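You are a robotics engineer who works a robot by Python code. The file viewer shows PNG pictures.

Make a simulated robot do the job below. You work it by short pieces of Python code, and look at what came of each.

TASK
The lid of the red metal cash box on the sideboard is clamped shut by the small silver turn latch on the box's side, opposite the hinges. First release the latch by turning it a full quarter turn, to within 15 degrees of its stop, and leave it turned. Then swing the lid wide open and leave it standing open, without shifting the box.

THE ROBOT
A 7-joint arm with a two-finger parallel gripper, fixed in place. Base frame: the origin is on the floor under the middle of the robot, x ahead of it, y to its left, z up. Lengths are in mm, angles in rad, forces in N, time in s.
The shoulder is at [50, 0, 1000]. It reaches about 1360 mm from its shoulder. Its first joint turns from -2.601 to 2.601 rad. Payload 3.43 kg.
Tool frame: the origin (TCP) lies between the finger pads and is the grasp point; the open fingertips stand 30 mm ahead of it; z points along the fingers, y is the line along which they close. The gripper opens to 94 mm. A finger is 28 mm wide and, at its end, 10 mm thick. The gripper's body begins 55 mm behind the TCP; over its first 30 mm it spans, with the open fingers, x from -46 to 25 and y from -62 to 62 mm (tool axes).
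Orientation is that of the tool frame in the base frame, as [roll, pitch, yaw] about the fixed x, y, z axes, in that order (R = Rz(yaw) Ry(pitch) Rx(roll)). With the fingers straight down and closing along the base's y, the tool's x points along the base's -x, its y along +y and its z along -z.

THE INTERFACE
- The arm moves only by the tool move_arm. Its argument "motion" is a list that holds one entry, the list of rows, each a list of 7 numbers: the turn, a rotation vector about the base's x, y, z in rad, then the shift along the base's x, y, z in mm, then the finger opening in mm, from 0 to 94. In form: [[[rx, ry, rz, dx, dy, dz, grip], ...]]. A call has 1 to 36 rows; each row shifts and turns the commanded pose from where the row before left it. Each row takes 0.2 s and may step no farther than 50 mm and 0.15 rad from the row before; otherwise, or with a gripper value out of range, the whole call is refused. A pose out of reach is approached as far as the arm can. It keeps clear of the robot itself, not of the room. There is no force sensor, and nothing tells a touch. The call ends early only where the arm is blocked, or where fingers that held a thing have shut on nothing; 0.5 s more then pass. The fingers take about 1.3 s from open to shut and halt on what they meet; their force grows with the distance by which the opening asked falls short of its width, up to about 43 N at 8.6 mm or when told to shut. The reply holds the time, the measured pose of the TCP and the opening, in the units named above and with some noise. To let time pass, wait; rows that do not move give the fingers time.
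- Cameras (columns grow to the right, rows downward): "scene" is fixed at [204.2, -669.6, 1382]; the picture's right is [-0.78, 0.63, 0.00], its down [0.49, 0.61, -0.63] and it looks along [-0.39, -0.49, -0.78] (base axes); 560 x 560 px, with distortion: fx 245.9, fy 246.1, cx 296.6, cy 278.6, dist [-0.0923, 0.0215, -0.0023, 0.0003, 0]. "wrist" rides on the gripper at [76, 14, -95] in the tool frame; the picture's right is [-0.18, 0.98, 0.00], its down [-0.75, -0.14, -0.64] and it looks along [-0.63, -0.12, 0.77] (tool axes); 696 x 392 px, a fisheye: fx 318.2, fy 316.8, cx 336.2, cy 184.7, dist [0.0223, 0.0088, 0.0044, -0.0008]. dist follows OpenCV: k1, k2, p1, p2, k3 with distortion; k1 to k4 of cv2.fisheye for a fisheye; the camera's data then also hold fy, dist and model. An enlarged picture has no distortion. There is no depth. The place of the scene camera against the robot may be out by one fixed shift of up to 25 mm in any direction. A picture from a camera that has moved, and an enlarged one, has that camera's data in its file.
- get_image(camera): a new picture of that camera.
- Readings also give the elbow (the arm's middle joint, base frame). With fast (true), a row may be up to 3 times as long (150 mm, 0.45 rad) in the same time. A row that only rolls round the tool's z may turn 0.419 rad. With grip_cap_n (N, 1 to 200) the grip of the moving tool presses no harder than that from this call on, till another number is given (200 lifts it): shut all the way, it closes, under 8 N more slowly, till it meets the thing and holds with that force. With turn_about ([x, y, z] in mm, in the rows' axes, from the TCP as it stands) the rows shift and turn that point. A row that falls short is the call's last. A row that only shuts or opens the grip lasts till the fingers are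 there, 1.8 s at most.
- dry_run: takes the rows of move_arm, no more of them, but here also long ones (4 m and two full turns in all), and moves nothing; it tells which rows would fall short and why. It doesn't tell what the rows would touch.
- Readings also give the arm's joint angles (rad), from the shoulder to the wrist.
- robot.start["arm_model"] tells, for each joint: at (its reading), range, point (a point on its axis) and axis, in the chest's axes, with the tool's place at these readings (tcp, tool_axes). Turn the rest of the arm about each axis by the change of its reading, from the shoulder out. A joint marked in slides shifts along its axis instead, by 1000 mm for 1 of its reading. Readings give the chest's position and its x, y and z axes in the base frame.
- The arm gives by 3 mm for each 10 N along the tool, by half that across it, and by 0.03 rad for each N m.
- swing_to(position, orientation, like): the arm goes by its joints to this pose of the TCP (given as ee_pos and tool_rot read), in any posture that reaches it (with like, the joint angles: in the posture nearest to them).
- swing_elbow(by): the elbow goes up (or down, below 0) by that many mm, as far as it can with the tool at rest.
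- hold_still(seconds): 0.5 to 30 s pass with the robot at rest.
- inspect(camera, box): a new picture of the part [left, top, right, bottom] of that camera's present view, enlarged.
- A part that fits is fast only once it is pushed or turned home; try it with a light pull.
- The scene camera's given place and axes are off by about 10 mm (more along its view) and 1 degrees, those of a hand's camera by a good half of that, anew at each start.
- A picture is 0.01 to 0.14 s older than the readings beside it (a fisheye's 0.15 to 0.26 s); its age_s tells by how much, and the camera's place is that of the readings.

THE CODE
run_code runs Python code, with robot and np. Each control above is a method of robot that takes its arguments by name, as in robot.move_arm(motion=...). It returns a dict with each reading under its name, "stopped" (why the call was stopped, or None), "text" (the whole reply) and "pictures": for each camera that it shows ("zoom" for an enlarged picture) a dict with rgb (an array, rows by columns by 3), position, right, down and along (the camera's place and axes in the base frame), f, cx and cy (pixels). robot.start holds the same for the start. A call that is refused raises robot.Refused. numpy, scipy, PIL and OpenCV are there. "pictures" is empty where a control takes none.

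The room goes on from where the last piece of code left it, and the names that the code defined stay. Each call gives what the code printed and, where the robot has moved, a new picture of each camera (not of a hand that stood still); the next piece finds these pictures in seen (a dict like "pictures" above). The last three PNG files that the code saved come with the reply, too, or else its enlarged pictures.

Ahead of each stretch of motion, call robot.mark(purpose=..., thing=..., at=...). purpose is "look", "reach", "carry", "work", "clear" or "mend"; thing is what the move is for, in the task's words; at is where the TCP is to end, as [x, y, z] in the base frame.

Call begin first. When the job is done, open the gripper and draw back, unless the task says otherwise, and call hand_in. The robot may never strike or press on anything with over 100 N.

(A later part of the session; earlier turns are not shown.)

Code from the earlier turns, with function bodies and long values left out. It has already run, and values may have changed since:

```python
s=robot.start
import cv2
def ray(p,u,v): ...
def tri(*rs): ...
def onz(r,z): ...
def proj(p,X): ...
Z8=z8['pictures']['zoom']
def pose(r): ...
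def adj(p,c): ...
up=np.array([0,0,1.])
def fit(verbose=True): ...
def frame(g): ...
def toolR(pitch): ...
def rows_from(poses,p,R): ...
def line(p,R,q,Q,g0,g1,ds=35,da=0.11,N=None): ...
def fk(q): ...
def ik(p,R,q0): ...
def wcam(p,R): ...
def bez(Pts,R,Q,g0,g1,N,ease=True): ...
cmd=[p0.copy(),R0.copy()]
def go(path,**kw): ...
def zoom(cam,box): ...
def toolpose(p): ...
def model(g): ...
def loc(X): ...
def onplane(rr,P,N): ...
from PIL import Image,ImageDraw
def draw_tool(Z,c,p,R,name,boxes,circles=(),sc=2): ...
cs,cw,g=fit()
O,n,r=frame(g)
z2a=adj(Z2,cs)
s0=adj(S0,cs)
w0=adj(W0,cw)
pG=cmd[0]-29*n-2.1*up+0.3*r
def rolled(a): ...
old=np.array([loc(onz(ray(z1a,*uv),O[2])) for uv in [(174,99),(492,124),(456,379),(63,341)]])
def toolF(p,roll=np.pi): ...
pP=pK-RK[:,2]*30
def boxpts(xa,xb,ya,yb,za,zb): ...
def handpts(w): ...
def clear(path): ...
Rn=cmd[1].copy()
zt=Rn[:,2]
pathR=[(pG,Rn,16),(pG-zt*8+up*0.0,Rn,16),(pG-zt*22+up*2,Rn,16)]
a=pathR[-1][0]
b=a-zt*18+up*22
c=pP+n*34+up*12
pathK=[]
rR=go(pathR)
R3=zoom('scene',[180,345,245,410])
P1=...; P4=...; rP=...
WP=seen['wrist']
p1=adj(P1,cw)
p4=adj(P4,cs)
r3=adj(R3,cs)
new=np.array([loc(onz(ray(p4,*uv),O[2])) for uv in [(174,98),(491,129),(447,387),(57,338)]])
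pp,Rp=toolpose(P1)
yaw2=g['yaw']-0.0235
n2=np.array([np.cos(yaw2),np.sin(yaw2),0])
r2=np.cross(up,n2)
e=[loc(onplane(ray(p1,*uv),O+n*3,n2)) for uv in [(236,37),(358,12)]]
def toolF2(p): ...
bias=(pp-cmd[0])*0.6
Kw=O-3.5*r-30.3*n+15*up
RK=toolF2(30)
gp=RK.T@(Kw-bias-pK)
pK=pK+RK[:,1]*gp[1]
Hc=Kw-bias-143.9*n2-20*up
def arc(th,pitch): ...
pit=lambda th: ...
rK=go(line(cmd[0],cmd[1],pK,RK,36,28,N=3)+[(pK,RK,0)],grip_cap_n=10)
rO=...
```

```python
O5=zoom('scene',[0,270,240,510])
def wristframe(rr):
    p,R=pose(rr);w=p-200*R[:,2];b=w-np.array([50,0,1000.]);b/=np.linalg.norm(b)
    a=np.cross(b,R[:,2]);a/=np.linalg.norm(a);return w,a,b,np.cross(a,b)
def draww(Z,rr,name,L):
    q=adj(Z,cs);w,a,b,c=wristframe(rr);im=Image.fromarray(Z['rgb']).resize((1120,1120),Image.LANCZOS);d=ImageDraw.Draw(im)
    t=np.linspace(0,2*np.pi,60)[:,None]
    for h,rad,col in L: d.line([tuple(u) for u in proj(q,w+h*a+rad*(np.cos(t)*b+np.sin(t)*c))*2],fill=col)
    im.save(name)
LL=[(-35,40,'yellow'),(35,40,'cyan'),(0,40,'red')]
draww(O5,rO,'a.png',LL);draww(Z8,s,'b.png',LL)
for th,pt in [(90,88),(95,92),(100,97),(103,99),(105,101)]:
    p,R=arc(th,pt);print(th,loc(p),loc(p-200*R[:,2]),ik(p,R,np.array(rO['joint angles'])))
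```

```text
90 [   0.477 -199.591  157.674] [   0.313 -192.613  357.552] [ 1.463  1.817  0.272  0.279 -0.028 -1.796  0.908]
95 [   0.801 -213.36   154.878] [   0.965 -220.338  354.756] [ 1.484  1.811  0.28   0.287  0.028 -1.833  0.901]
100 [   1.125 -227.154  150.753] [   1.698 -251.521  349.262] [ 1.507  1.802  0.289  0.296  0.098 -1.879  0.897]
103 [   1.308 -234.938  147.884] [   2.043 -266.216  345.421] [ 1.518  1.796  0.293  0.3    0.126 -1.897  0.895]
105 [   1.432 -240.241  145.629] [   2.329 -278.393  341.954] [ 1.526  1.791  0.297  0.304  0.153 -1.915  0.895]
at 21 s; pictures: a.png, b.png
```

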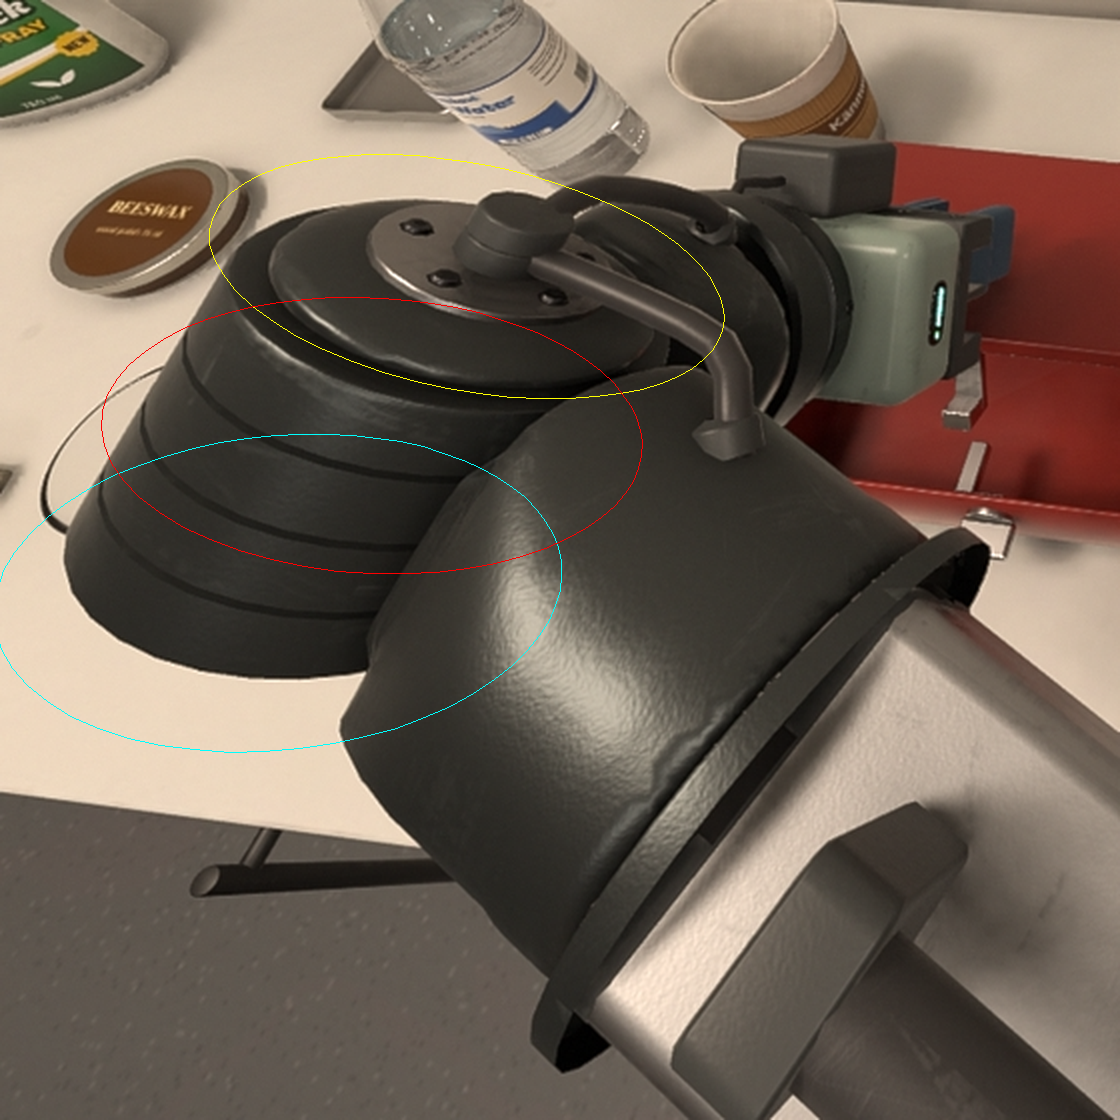

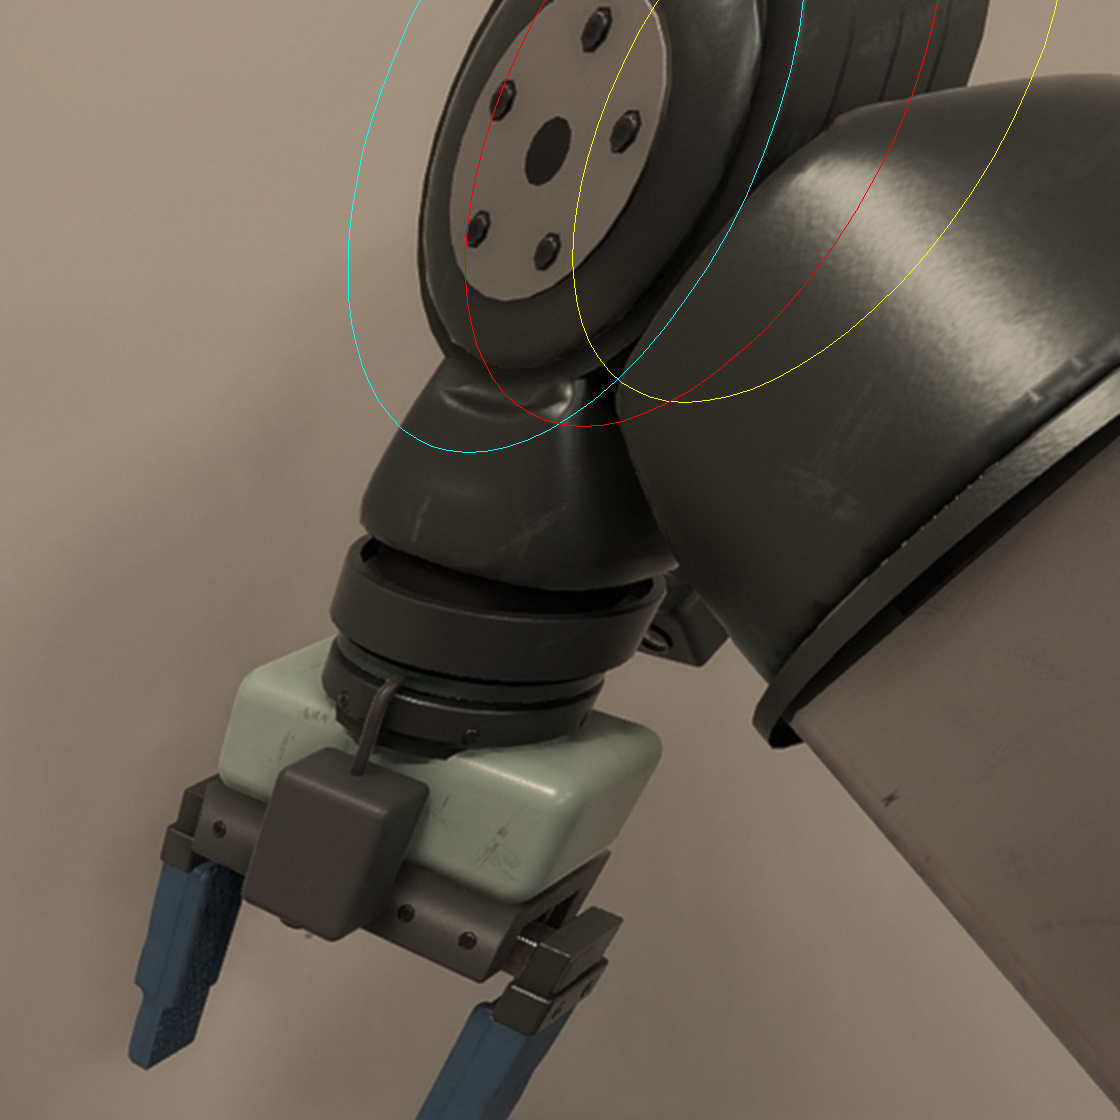

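```python
path=[(*arc(t,pit(t)),0) for t in (38,42,48,54,60,66,72,78,84,89,93,95)]
robot.mark(purpose='work',thing='lid of the red cash box',at=[float(v) for v in path[-1][0]])
rO2=go(path)
Q1=zoom('wrist',[270,50,400,180])
Q4=zoom('scene',[135,270,305,440])
Q5=zoom('scene',[140,170,300,330])
```

```text
time: 24.0
ee_pos: [143.8, -1029.2, 1053.0]
tool_rot: [3.141, -0.065, 0.768]
gripper_width: 17.8
joint angles: [1.491, 1.808, 0.283, 0.288, 0.052, -1.85, 0.897]
elbow: [125.8, -941.9, 1228.7]
joints allow a turn about the tool's z of: [2.094, -3.84]
chest position: [0.0, 1.5, 999.2]
chest axes: [[1.0, 0.0, 0.0], [0.0, 1.0, 0.0001], [0.0, -0.0001, 1.0]]
stopped None err [-0.696 -0.819 -0.608] [ 0.    -0.001  0.004]
at 24 s; pictures: scene, wrist, 057_zoom.png, 058_zoom.png, 059_zoom.png
```

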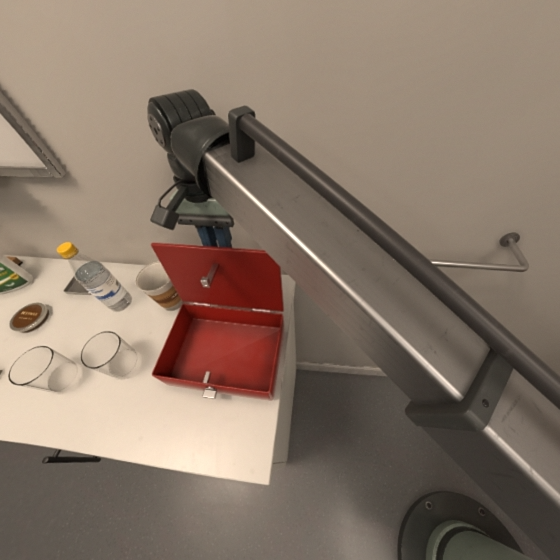

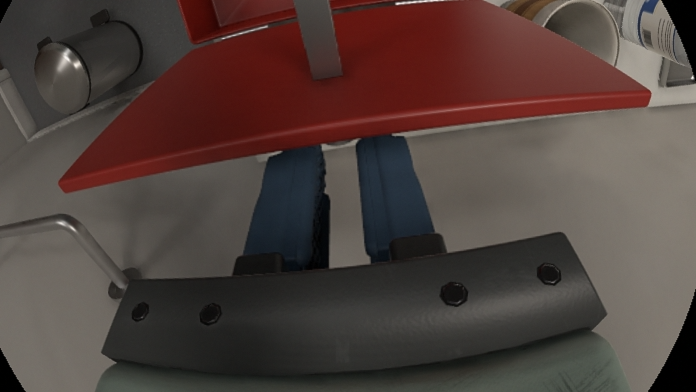

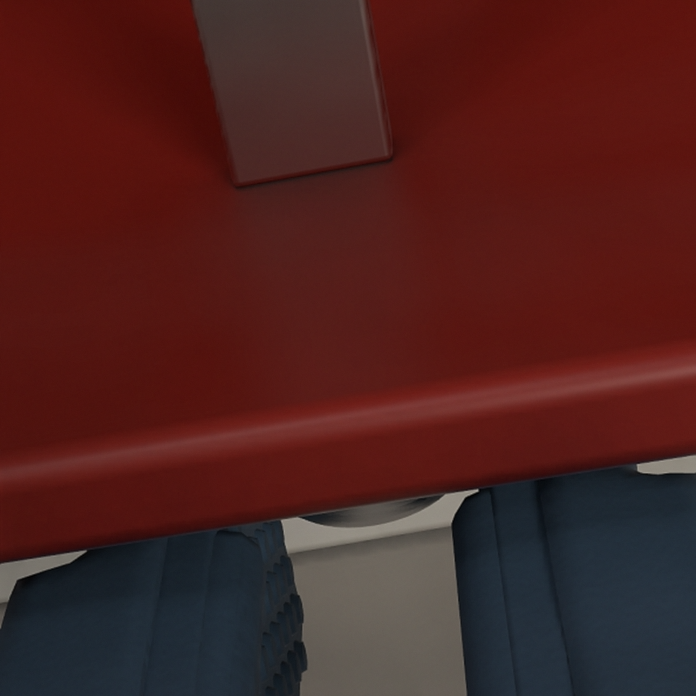

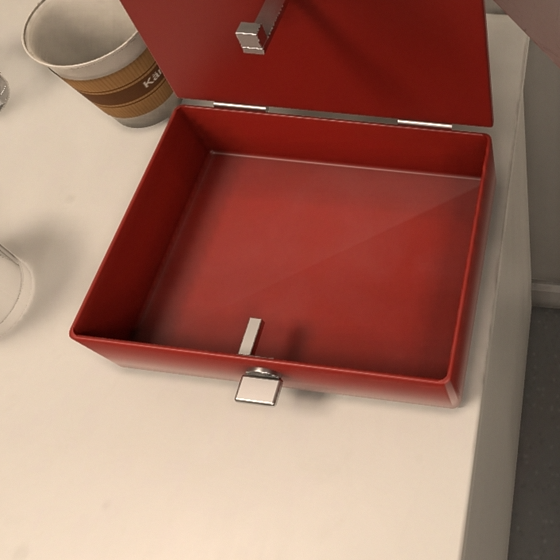

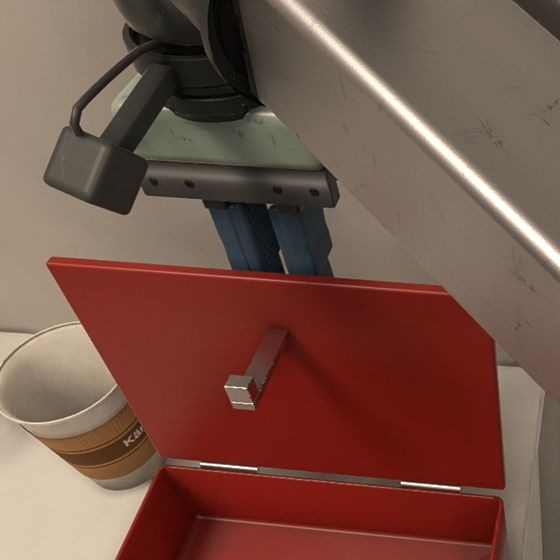

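```python
def shift(Za,Zb):
    out=[]
    for (x0_,y0_,x1,y1) in [(225,362,292,412),(430,360,475,412),(60,310,130,372),(390,127,460,150)]:
        ga=cv2.cvtColor(Za['rgb'],cv2.COLOR_RGB2GRAY);gb=cv2.cvtColor(Zb['rgb'],cv2.COLOR_RGB2GRAY)
        t=cv2.resize(ga[y0_:y1,x0_:x1],None,fx=4,fy=4,interpolation=cv2.INTER_CUBIC);im=cv2.resize(gb[y0_-15:y1+15,x0_-15:x1+15],None,fx=4,fy=4,interpolation=cv2.INTER_CUBIC)
        _,mx,_,l=cv2.minMaxLoc(cv2.matchTemplate(im,t,cv2.TM_CCOEFF_NORMED));out.append([l[0]/4-15,l[1]/4-15,mx])
    return np.array(out)
path=[(*arc(t,pit(t)),0) for t in (96.5,98,99.5,101)]
robot.mark(purpose='work',thing='lid of the red cash box',at=[float(v) for v in path[-1][0]])
rO3=go(path)
U1=zoom('wrist',[270,50,400,180])
U4=zoom('scene',[135,270,305,440])
U5=zoom('scene',[140,170,300,330])
print(shift(Q4,U4))
```

```text
time: 25.2
ee_pos: [132.3, -1039.0, 1049.7]
tool_rot: [3.138, -0.13, 0.765]
gripper_width: 17.8
joint angles: [1.511, 1.799, 0.29, 0.297, 0.106, -1.881, 0.892]
elbow: [107.3, -959.1, 1222.7]
joints allow a turn about the tool's z of: [2.094, -3.84]
chest position: [0.0, 1.5, 999.2]
chest axes: [[1.0, 0.0, -0.0001], [0.0, 1.0, 0.0001], [0.0001, -0.0001, 1.0]]
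stopped None err [-0.724  0.363  0.896] [-0.005  0.     0.001]
[[ 0.25  -0.25   0.992]
 [ 0.     0.     0.999]
 [ 0.5   -0.75   1.   ]
 [ 0.75   0.     0.974]]
at 25 s; pictures: scene, wrist, 062_zoom.png, 063_zoom.png, 064_zoom.png
```

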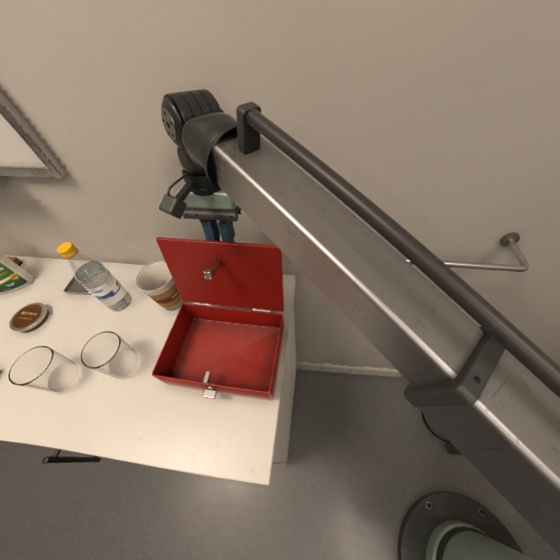

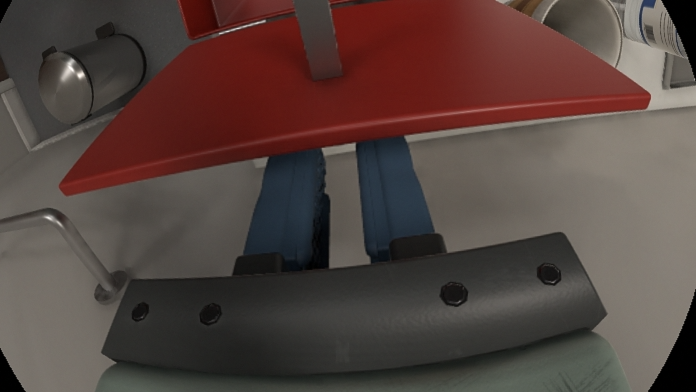

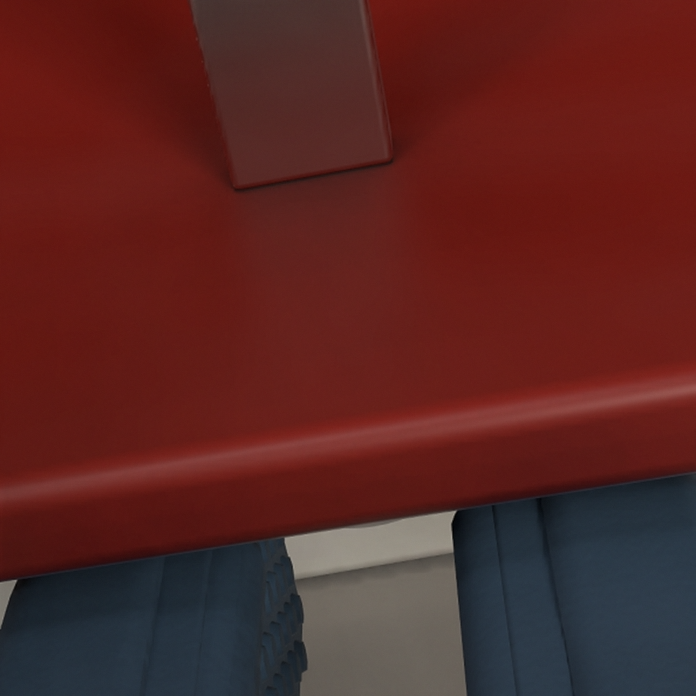

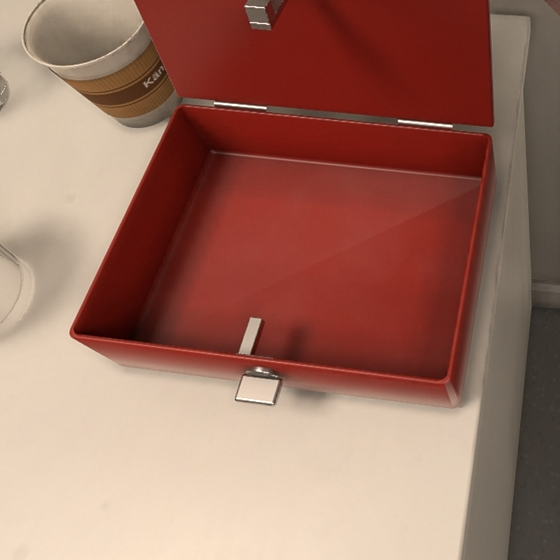

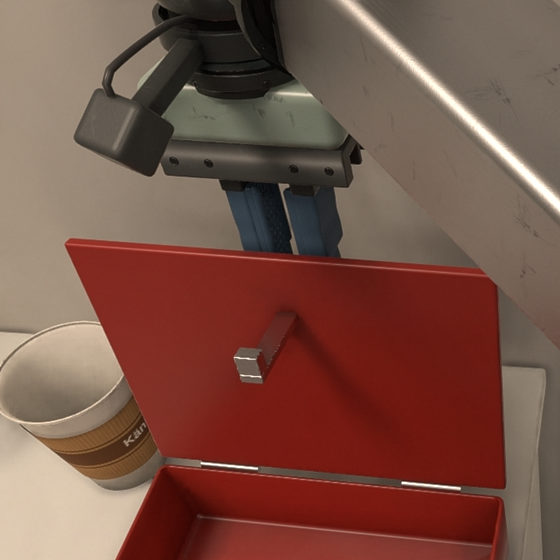

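```python
def lidangle(Z,uv):
    X=onplane(ray(adj(Z,cs),*uv),Hc+bias-120*r2,r2)-Hc-bias
    return round(np.degrees(np.arctan2(X[2],X@n2))-np.degrees(6/175),1),round(np.hypot(X[2],X@n2),1)
print(lidangle(Q5,(50,257)),lidangle(U5,(69,239)))
robot.mark(purpose='clear',thing='lid of the red cash box',at=[float(v) for v in cmd[0]])
rV=go([(cmd[0].copy(),cmd[1].copy(),36)])
V1=zoom('wrist',[270,50,400,180])
V4=zoom('scene',[135,270,305,440])
V5=zoom('scene',[140,170,300,330])
print(shift(Q4,V4))
```

```text
(np.float64(93.9), np.float64(173.0)) (np.float64(99.9), np.float64(172.3))
time: 26.2
ee_pos: [131.7, -1038.6, 1048.4]
tool_rot: [3.138, -0.13, 0.765]
gripper_width: 35.9
joint angles: [1.511, 1.799, 0.29, 0.297, 0.106, -1.881, 0.892]
elbow: [107.3, -959.1, 1222.7]
joints allow a turn about the tool's z of: [2.094, -3.84]
chest position: [0.0, 1.6, 999.2]
chest axes: [[1.0, 0.0, 0.0], [0.0, 1.0, 0.0], [0.0, 0.0, 1.0]]
stopped None err [-1.324  0.763 -0.404] [-0.005  0.     0.001]
[[ 0.    -0.5    0.992]
 [ 0.     0.     0.999]
 [ 0.5   -0.75   1.   ]
 [ 0.75   0.     0.976]]
at 26 s; pictures: scene, wrist, 067_zoom.png, 068_zoom.png, 069_zoom.png
```

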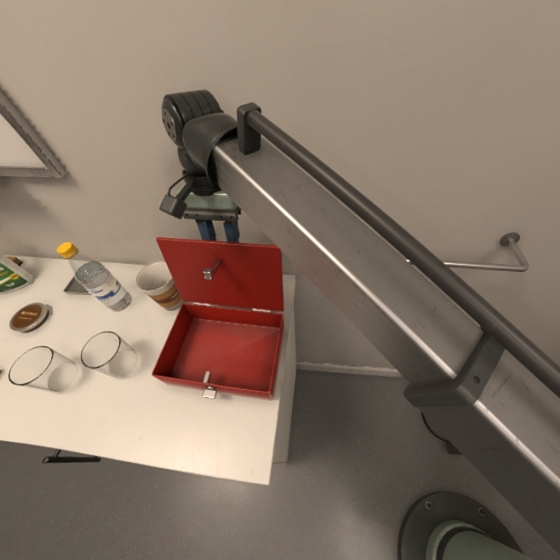

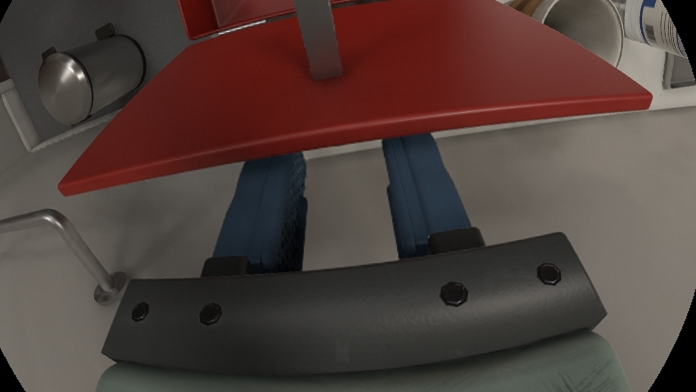

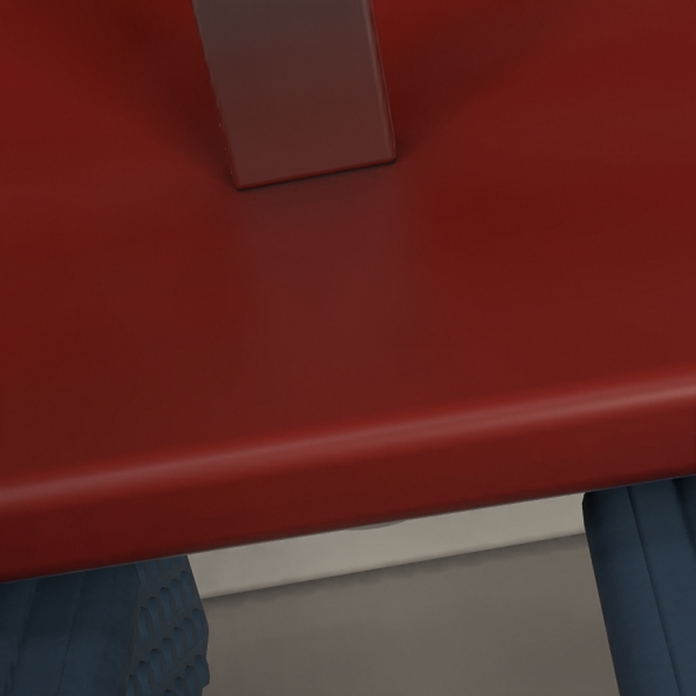

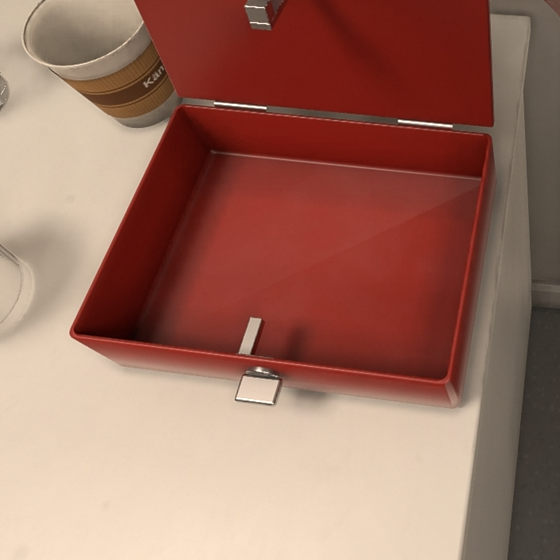

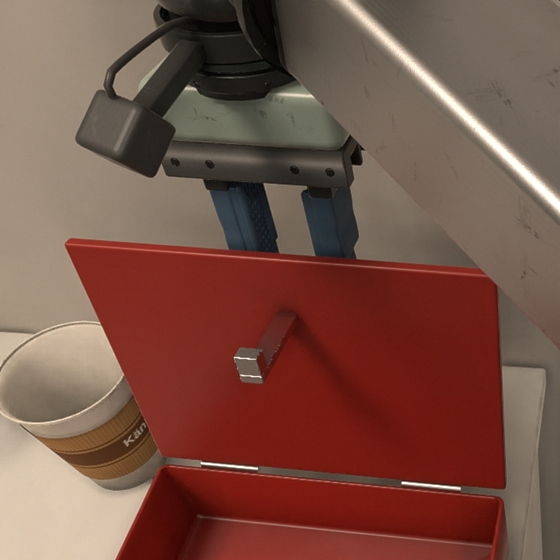

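```python
gpw=cmd[0]+cmd[1]@gp
path=[]
for dz,dn,pt in [(8,-2.5,97),(24,-8,95.5),(44,-13,93.5),(68,-14,91),(92,-8,89),(112,4,87.5),(122,13,87)]:
    R=toolF2(pt);path.append((gpw+dz*up+dn*n2-R@gp,R,36+max(0,dz-44)*0.4))
for p,R,w in path: print(loc(p+R@[15,0,30]),loc(p+R@[15,0,0]),loc(p-200*R[:,2]))
robot.mark(purpose='clear',thing='lid of the red cash box',at=[float(v) for v in path[-1][0]])
rE=go(path)
E4=zoom('scene',[135,270,305,440])
E5=zoom('scene',[140,170,300,330])
E6=zoom('scene',[40,220,320,500])
print(shift(Q4,E4))
```

```text
[   0.804 -213.519  130.003] [   0.89  -217.175  159.78 ] [   1.813 -256.426  356.461]
[   0.94  -219.289  145.769] [   1.008 -222.164  175.631] [   1.809 -256.254  373.273]
[   1.066 -224.658  165.468] [   1.109 -226.489  195.412] [   1.748 -253.664  394.123]
[   1.101 -226.136  189.11 ] [   1.113 -226.659  219.105] [   1.548 -245.143  418.813]
[   0.969 -220.531  212.839] [   0.957 -220.008  242.834] [   1.227 -231.512  443.065]
[   0.694 -208.835  232.644] [   0.664 -207.527  262.616] [   0.811 -213.787  463.08 ]
[   0.485 -199.939  242.581] [   0.448 -198.37   272.54 ] [   0.554 -202.881  473.051]
time: 27.9
ee_pos: [143.3, -1027.8, 1170.9]
tool_rot: [-3.138, 0.052, 0.767]
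gripper_width: 67.2
joint angles: [1.471, 1.918, 0.293, 0.298, -0.045, -1.888, 0.888]
elbow: [141.9, -928.2, 1336.1]
joints allow a turn about the tool's z of: [2.094, -3.84]
chest position: [0.0, 1.6, 999.2]
chest axes: [[1.0, -0.0001, 0.0], [0.0001, 1.0, -0.0001], [0.0, 0.0001, 1.0]]
stopped None err [-1.589  0.205 -1.39 ] [0.003 0.002 0.003]
[[ 0.    -0.5    0.992]
 [ 0.     0.     0.999]
 [ 0.5   -0.75   1.   ]
 [ 0.75   0.     0.982]]
at 28 s; pictures: scene, wrist, 072_zoom.png, 073_zoom.png, 074_zoom.png
```

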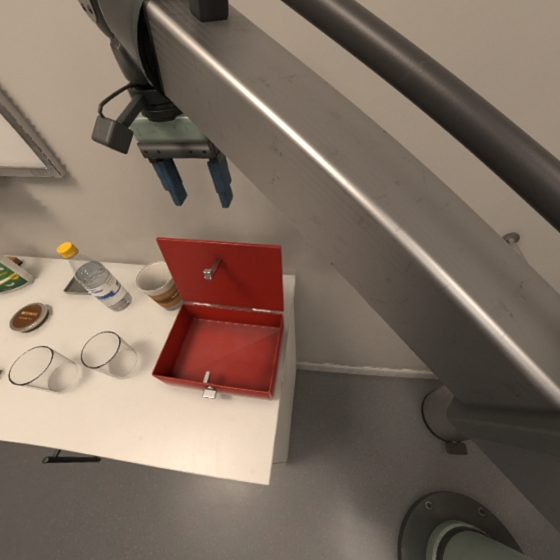

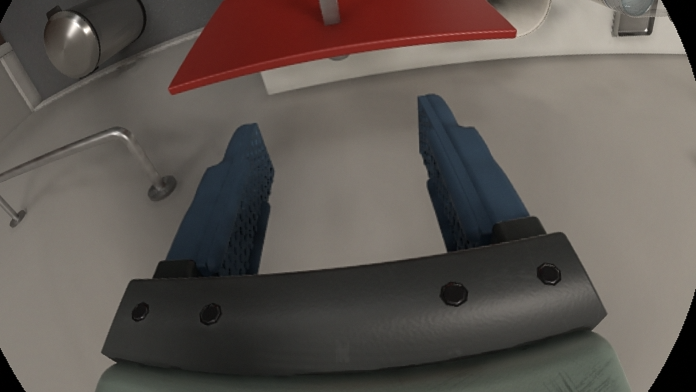

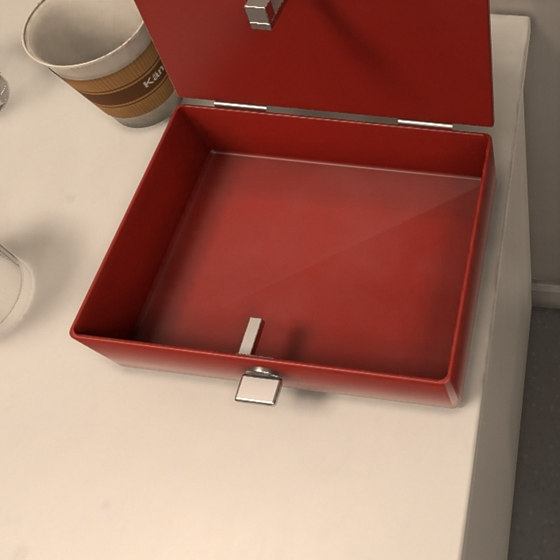

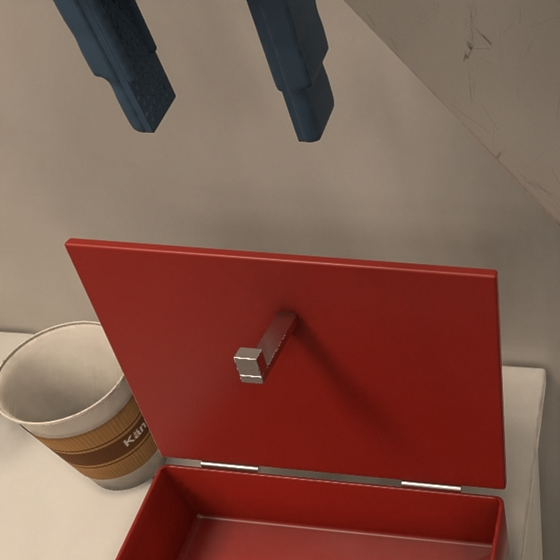

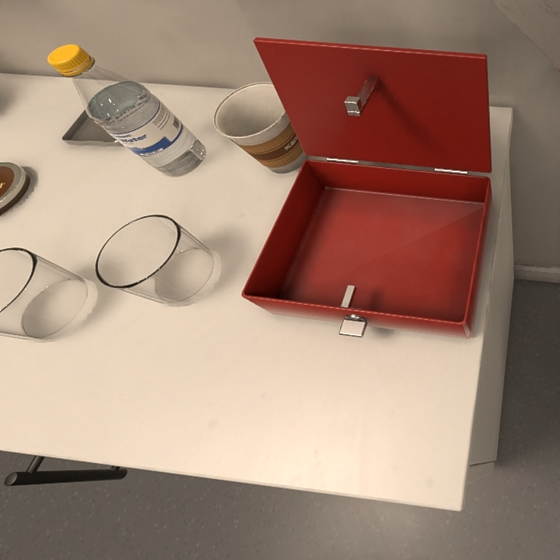

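Request:
hand_in()

```text
Handed in.
```

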